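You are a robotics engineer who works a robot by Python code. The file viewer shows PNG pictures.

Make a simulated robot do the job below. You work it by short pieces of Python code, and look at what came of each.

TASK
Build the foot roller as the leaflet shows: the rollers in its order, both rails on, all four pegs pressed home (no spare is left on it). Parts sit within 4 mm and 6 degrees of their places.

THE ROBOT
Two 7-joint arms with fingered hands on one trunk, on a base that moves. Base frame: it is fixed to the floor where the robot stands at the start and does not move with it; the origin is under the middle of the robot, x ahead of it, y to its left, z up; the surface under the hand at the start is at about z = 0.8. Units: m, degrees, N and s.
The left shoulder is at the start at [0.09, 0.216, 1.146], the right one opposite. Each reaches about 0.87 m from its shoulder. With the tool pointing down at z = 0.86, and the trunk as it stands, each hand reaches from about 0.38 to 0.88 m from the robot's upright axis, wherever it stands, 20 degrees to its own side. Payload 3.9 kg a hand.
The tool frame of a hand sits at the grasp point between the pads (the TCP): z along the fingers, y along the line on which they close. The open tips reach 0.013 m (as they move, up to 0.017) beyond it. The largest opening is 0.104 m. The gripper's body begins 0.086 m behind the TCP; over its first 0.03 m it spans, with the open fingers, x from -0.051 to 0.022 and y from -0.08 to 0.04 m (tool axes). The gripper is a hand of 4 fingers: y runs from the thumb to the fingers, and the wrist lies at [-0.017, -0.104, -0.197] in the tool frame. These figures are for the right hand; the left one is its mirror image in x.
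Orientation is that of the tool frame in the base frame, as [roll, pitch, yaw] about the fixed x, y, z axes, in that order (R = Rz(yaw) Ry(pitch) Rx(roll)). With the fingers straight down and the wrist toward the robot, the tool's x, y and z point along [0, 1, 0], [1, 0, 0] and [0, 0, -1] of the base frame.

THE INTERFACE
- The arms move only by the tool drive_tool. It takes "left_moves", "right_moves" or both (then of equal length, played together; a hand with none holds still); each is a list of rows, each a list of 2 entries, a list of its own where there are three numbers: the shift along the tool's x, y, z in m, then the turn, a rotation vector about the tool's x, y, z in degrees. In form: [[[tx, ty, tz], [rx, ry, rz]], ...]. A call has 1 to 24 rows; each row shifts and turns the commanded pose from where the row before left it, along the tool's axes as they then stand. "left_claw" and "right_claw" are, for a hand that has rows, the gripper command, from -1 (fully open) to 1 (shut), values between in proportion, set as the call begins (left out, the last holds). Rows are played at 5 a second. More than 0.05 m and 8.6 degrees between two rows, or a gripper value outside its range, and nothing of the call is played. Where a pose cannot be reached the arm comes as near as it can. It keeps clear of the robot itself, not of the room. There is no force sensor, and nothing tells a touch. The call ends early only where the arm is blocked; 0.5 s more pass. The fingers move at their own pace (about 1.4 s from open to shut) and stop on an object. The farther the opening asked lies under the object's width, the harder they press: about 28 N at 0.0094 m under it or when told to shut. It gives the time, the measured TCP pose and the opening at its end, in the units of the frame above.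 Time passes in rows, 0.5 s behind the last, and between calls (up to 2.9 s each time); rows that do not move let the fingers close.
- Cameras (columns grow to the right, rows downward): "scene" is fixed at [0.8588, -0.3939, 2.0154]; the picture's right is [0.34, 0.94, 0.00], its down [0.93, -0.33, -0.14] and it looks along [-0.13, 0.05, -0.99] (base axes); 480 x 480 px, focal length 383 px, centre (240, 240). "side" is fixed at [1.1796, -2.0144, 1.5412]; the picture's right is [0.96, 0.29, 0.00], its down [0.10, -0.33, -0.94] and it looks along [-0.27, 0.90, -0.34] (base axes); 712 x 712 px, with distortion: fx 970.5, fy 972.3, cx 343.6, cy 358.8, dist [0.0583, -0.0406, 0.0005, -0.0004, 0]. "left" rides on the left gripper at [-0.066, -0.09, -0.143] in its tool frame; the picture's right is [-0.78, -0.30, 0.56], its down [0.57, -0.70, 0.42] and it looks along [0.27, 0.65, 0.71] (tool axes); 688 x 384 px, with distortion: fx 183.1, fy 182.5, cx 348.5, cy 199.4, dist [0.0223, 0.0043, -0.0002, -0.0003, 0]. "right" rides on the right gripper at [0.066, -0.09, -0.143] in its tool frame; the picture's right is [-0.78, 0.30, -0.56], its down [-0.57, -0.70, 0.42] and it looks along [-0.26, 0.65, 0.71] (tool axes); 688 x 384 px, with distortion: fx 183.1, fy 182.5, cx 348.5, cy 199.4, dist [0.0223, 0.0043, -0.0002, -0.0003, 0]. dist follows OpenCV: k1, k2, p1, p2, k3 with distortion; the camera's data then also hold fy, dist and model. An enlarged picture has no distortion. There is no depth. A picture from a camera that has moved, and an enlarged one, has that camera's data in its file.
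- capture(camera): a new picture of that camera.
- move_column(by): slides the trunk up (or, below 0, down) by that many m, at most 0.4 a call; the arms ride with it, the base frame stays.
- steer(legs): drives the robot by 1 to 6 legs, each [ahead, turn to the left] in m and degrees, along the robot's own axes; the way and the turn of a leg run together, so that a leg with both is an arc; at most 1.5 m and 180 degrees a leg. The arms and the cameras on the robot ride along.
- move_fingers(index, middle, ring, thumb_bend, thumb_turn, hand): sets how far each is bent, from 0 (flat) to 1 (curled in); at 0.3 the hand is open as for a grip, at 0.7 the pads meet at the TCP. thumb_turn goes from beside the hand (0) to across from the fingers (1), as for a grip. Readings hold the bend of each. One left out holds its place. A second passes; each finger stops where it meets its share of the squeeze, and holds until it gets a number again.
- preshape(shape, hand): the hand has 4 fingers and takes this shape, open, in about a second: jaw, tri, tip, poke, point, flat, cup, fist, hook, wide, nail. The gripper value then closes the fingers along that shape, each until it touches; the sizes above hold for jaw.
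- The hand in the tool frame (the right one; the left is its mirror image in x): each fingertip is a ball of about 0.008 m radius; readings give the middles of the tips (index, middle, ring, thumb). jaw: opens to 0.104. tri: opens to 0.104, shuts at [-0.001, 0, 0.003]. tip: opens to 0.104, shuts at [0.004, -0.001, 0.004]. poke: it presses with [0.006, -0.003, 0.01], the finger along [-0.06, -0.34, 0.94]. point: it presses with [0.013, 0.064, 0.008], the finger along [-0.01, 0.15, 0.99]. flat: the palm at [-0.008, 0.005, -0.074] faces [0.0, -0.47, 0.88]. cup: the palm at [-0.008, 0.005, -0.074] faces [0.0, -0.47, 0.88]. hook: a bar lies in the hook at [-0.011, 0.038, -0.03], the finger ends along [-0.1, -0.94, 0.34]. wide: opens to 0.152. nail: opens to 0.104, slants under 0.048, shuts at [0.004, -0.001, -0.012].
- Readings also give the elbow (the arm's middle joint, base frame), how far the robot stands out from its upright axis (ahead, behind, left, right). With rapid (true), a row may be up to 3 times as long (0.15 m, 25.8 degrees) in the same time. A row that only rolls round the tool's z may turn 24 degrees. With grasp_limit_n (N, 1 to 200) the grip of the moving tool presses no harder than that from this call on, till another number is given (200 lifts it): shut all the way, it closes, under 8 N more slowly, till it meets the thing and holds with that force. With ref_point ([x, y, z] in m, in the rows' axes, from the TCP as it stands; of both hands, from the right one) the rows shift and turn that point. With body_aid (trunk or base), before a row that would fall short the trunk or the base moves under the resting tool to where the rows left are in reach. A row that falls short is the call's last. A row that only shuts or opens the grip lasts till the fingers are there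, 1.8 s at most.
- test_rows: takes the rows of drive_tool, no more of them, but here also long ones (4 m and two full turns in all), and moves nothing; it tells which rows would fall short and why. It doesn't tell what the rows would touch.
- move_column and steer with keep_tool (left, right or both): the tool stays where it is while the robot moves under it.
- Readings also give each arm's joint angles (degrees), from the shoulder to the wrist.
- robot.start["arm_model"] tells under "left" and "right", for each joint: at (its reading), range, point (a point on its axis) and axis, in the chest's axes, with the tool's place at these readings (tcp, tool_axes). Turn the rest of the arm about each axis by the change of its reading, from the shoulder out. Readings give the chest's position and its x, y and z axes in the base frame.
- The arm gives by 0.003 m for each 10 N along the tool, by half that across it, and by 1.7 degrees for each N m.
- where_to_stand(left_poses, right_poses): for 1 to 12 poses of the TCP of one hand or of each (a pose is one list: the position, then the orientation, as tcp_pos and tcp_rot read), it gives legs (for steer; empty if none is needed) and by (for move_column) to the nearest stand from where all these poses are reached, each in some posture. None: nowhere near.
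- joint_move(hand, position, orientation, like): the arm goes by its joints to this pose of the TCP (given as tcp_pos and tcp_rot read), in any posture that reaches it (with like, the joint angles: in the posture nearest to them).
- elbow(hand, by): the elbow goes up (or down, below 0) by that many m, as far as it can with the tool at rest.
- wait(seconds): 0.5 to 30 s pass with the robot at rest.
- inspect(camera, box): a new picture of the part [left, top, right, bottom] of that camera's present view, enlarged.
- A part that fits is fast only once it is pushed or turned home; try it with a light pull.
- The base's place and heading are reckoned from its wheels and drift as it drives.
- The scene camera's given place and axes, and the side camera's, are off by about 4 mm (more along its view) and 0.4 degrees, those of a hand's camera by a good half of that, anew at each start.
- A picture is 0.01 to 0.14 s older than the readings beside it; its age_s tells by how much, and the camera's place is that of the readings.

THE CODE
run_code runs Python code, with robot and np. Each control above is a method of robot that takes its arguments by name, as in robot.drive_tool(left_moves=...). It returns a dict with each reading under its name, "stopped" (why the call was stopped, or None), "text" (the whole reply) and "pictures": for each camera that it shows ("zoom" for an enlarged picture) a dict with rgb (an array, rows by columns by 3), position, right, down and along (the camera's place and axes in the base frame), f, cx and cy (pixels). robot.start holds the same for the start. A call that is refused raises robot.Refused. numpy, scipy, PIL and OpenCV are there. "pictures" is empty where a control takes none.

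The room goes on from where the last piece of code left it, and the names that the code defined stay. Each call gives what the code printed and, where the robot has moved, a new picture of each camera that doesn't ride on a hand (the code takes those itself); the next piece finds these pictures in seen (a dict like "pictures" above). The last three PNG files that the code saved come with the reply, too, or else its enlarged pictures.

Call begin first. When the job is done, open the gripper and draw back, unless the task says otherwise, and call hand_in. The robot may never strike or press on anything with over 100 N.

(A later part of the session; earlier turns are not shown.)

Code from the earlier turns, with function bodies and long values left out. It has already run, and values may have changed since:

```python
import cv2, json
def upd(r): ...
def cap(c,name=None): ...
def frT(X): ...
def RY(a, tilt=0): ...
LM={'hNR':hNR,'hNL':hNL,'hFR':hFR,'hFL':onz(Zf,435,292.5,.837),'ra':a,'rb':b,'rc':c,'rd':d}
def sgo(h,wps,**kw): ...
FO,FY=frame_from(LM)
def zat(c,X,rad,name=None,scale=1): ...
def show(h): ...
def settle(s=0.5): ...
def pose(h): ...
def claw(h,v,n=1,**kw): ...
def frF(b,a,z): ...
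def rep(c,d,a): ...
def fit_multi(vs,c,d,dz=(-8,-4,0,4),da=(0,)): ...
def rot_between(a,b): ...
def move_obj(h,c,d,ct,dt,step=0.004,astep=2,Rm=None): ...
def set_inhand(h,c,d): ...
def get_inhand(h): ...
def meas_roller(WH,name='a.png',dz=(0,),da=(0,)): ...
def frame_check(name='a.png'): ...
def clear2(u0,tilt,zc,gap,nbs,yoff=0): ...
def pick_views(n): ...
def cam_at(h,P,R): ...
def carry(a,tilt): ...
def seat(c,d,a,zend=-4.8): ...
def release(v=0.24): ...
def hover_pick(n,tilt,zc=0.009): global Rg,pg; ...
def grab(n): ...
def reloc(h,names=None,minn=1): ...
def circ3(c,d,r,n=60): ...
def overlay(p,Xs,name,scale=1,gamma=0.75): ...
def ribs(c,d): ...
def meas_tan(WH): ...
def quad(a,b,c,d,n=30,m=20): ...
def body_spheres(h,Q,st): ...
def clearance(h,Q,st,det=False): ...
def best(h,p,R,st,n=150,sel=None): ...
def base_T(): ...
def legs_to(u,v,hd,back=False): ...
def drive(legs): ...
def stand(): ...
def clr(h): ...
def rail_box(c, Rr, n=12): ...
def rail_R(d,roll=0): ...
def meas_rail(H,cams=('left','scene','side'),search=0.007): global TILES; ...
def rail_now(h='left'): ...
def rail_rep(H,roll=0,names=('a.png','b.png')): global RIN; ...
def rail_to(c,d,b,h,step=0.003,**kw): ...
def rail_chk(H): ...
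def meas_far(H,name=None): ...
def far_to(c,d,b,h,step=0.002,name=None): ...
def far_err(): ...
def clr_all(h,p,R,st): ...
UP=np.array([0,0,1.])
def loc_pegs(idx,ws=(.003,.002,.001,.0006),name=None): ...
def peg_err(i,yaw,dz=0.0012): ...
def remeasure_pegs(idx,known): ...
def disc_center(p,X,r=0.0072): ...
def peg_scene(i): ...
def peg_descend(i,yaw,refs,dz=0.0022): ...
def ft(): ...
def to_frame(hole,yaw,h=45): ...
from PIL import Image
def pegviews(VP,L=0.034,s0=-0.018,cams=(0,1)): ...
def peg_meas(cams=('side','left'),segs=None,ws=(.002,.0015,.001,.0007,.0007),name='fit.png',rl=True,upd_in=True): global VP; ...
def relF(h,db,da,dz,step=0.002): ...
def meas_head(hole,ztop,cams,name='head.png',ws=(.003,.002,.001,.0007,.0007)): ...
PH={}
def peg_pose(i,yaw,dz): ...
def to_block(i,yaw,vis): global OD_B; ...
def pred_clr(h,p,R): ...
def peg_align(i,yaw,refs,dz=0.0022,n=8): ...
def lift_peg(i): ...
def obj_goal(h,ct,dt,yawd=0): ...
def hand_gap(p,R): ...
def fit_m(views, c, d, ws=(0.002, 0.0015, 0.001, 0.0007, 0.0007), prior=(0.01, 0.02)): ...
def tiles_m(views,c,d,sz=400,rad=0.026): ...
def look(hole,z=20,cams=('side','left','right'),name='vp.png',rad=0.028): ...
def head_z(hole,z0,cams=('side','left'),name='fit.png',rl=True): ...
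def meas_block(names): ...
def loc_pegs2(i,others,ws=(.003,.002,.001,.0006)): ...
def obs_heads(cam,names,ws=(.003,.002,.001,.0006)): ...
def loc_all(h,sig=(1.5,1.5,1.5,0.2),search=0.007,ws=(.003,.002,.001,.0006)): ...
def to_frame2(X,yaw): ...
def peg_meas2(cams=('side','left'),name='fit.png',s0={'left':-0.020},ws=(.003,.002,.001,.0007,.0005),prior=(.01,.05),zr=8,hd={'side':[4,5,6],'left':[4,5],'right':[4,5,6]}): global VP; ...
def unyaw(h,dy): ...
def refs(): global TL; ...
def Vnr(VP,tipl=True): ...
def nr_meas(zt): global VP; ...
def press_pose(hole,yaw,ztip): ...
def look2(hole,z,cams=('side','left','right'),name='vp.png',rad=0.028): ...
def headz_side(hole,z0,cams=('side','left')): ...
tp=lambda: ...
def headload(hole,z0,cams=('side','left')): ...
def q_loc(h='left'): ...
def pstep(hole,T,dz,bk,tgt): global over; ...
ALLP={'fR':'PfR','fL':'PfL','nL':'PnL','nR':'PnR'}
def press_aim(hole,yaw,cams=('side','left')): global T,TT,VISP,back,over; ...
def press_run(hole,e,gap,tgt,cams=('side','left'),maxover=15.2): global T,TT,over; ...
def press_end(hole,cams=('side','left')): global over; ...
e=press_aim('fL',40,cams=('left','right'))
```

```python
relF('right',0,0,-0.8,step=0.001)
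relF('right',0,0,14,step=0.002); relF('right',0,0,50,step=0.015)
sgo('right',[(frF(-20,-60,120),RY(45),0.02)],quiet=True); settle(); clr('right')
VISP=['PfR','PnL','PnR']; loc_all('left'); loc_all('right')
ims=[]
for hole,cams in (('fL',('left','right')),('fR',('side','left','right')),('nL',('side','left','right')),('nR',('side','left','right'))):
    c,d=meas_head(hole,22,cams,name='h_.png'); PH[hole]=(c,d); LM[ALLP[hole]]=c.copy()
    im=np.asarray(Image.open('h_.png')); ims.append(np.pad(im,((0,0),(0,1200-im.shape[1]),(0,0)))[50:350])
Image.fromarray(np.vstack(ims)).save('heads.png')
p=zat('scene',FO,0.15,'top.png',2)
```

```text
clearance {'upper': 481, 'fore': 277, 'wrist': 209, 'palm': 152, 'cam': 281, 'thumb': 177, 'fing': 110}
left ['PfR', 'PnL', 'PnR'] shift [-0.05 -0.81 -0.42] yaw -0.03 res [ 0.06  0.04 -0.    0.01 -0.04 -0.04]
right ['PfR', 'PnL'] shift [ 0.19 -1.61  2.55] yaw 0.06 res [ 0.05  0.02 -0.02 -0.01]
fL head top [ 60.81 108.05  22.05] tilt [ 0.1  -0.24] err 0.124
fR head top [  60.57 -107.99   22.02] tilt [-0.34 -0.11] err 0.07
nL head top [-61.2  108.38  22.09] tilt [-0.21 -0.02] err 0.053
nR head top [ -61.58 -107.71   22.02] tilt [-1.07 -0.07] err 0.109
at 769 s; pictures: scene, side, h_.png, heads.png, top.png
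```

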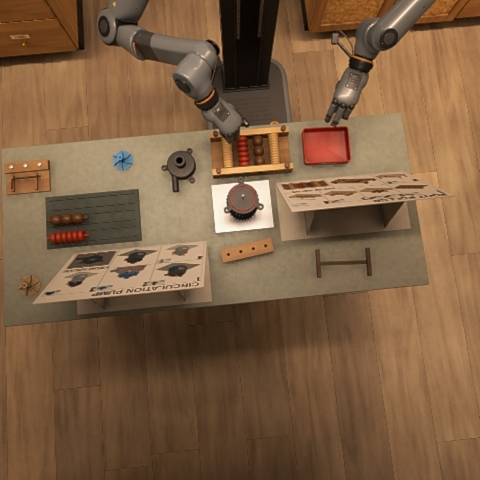

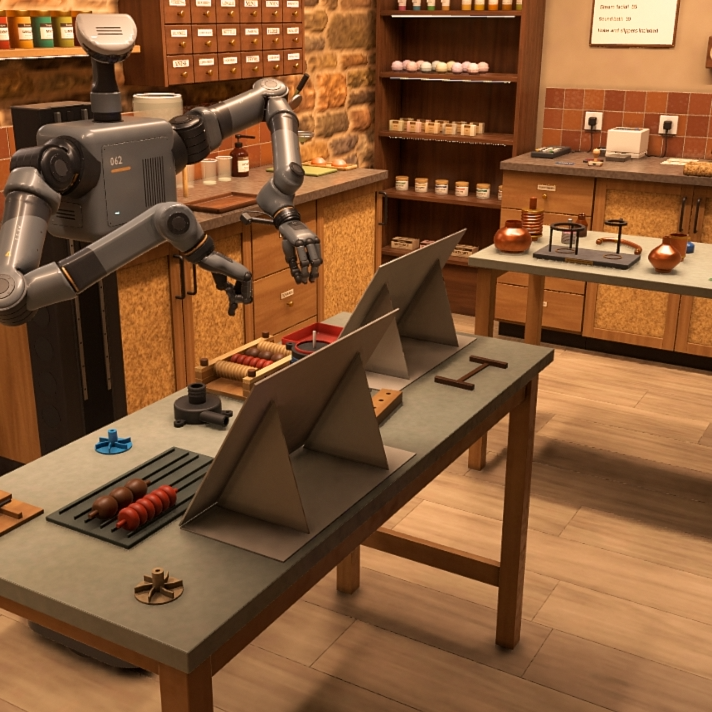

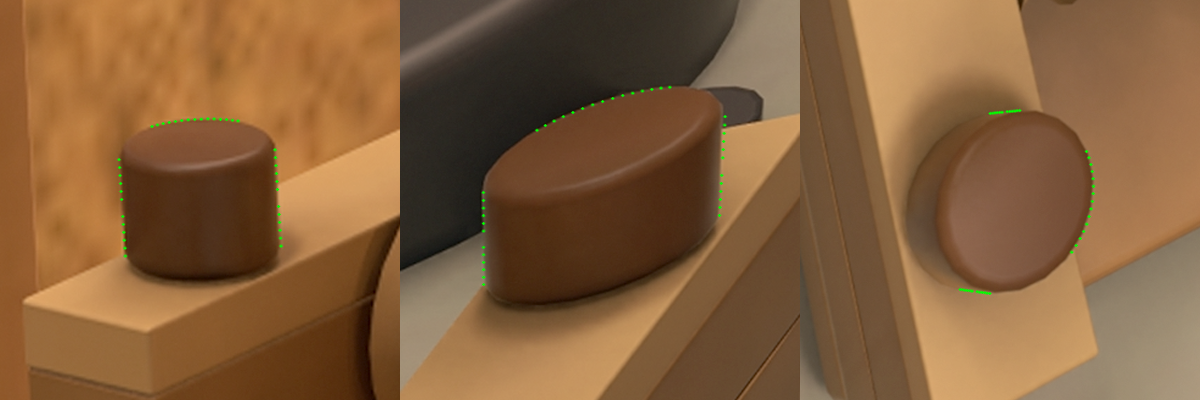

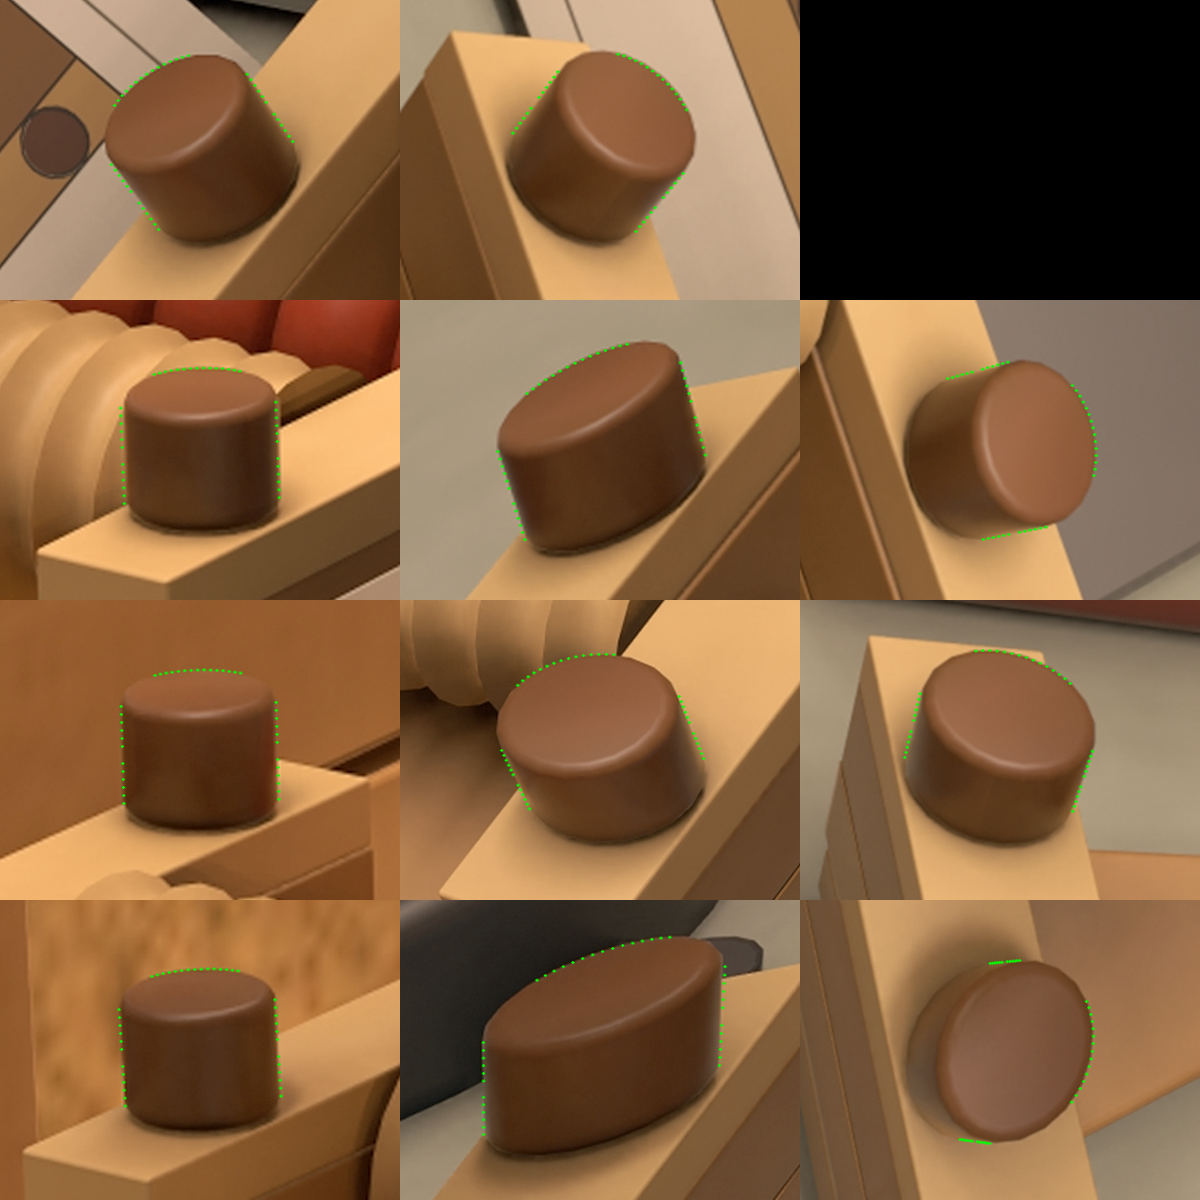

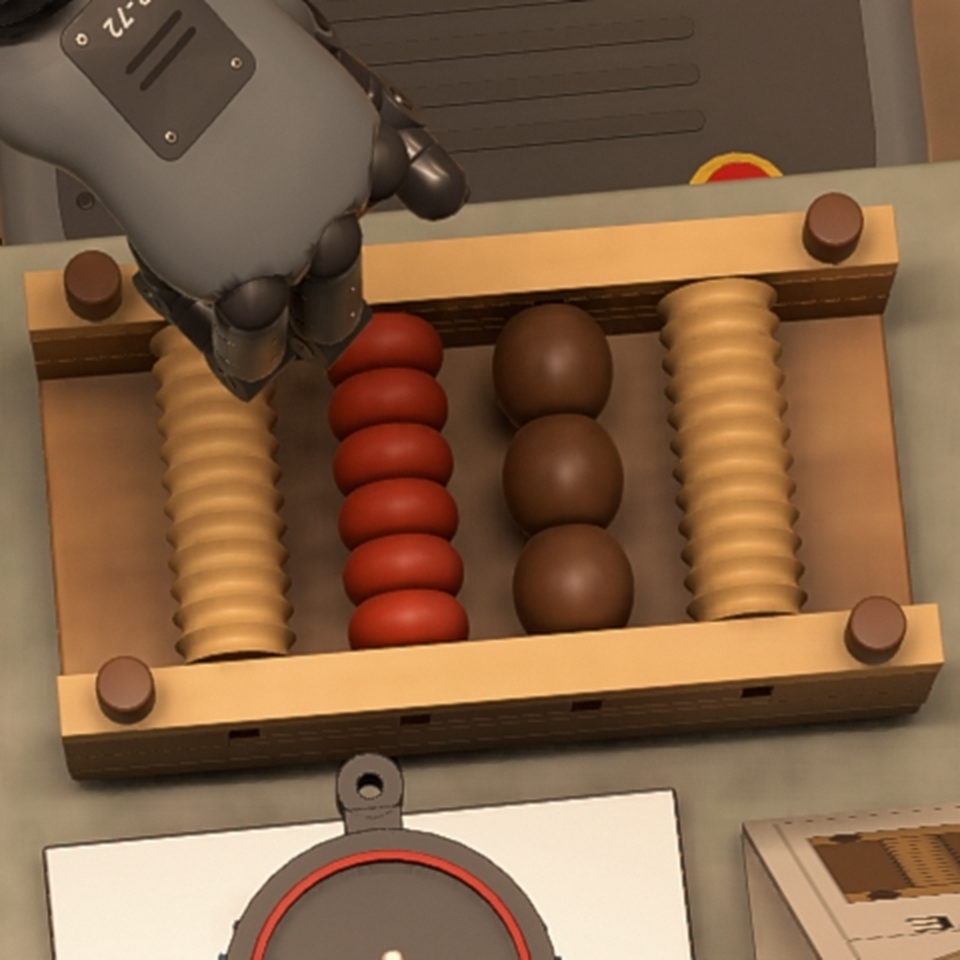

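```python
sgo('right',[(frT([0.44,-0.20,1.04]),RY(45),0.02)],quiet=True)
upd(robot.preshape(shape='jaw',hand='right')); claw('right',-1); claw('left',-1)
P,R=pose('left'); sgo('left',[(P+frT([-0.01,0.04,0.08]),None,0.02)],quiet=True)
drive([[-0.15,0]]); settle(1); show('left'); show('right')
s0=np.asarray(robot.start['pictures']['scene']['rgb']).astype(np.uint8); s1=np.asarray(cap('scene')['rgb']).astype(np.uint8)
Image.fromarray(np.vstack([cv2.resize(x[105:335],None,fx=3,fy=3,interpolation=cv2.INTER_CUBIC) for x in (s0,s1)])).save('cmp.png')
p=zat('scene',FO,0.15,'top.png',2); p=zat('side',FO,0.14,'sidez.png',1)
```

```text
right claw -1 gap 0.1038 tips [[12.5, 58.9, 2.6], [-10.6, 59.2, 4.6], [-35.1, 59.3, 0.1], [-0.4, -60.2, 0.2]] [0.3, 0.3, 0.3, 0.34, 0.97] 
left claw -1 gap 0.1014 tips [[-12.1, 59.6, 3.1], [11.2, 60.2, 3.9], [29.9, -7.2, -53.5], [0.5, -60.9, 1.2]] [0.31, 0.3, 0.95, 0.3, 0.97] 
[-0.15, 0] [-0.148 -0.028  0.085] None
left t 778.0 T [0.2789 0.1985 1.0422] rpy [164.9   0.   64.8] gap 0.1014 q [90.8, 123.3, -106.1, 138.7, -97.9, 19.3, -166.7] elT [-0.11  0.46  1.32] 
right t 778.0 T [ 0.2903 -0.2002  1.0394] rpy [-179.6    0.2  135.2] gap 0.1038 q [9.7, 48.1, -5.1, 143.5, 61.7, -89.5, 7.1] elT [-0.   -0.46  1.04]
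at 778 s; pictures: scene, side, cmp.png, top.png, sidez.png
```

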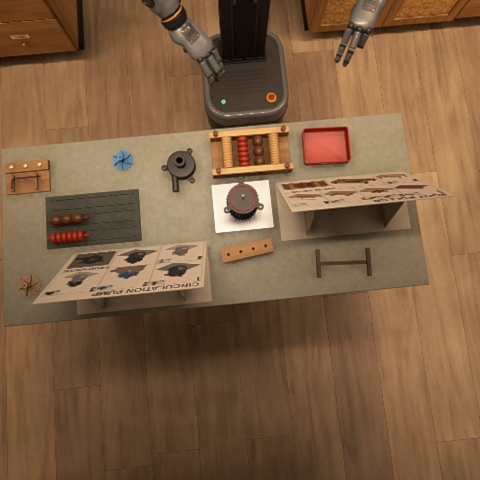

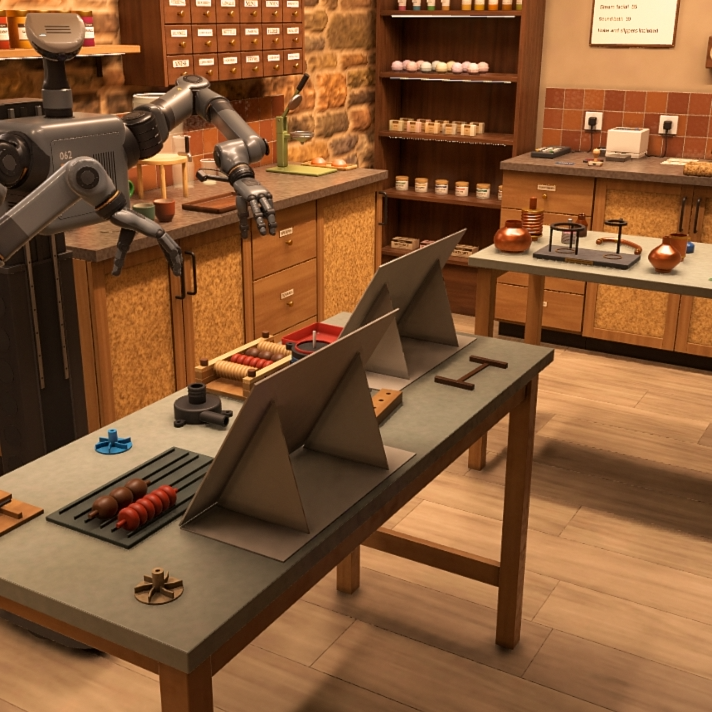

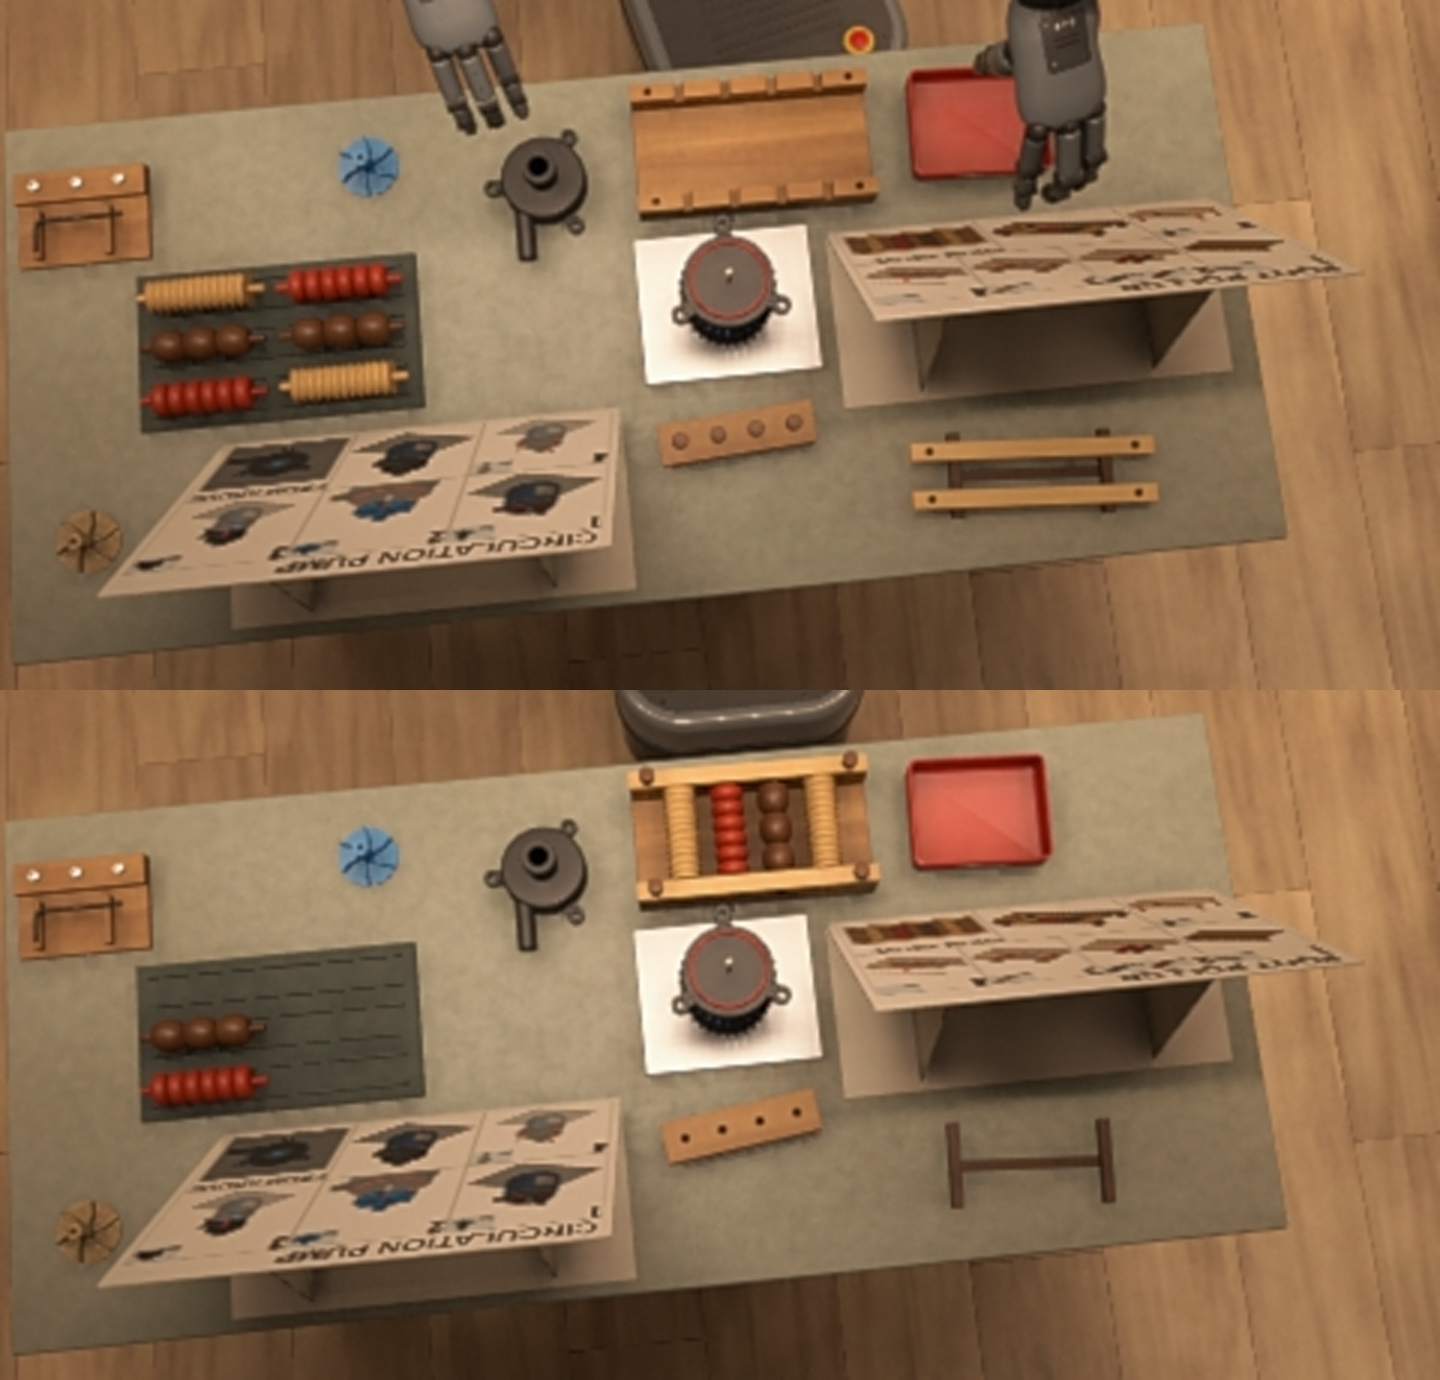

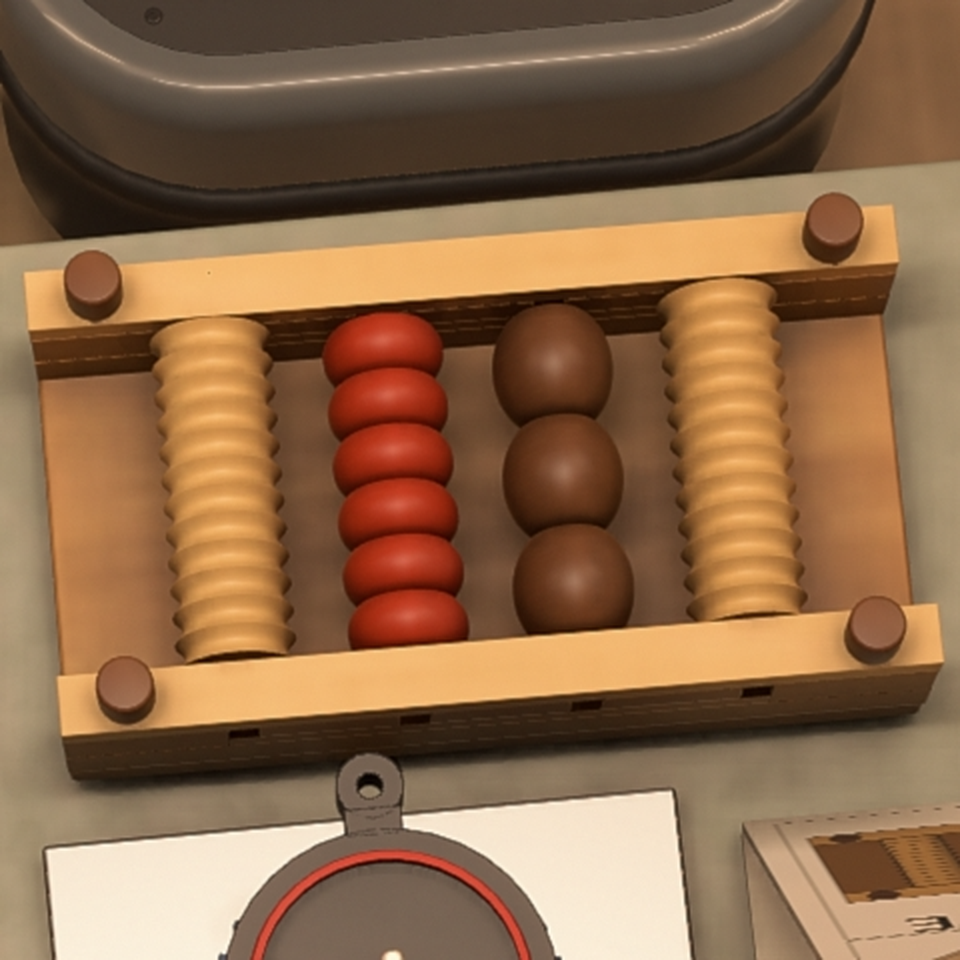

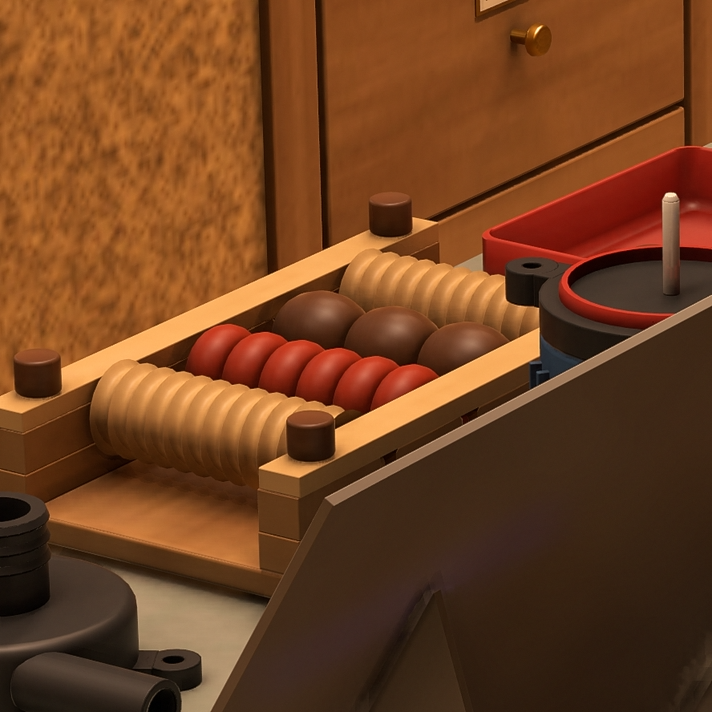

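Request:
hand_in()

```text
Handed in.
```

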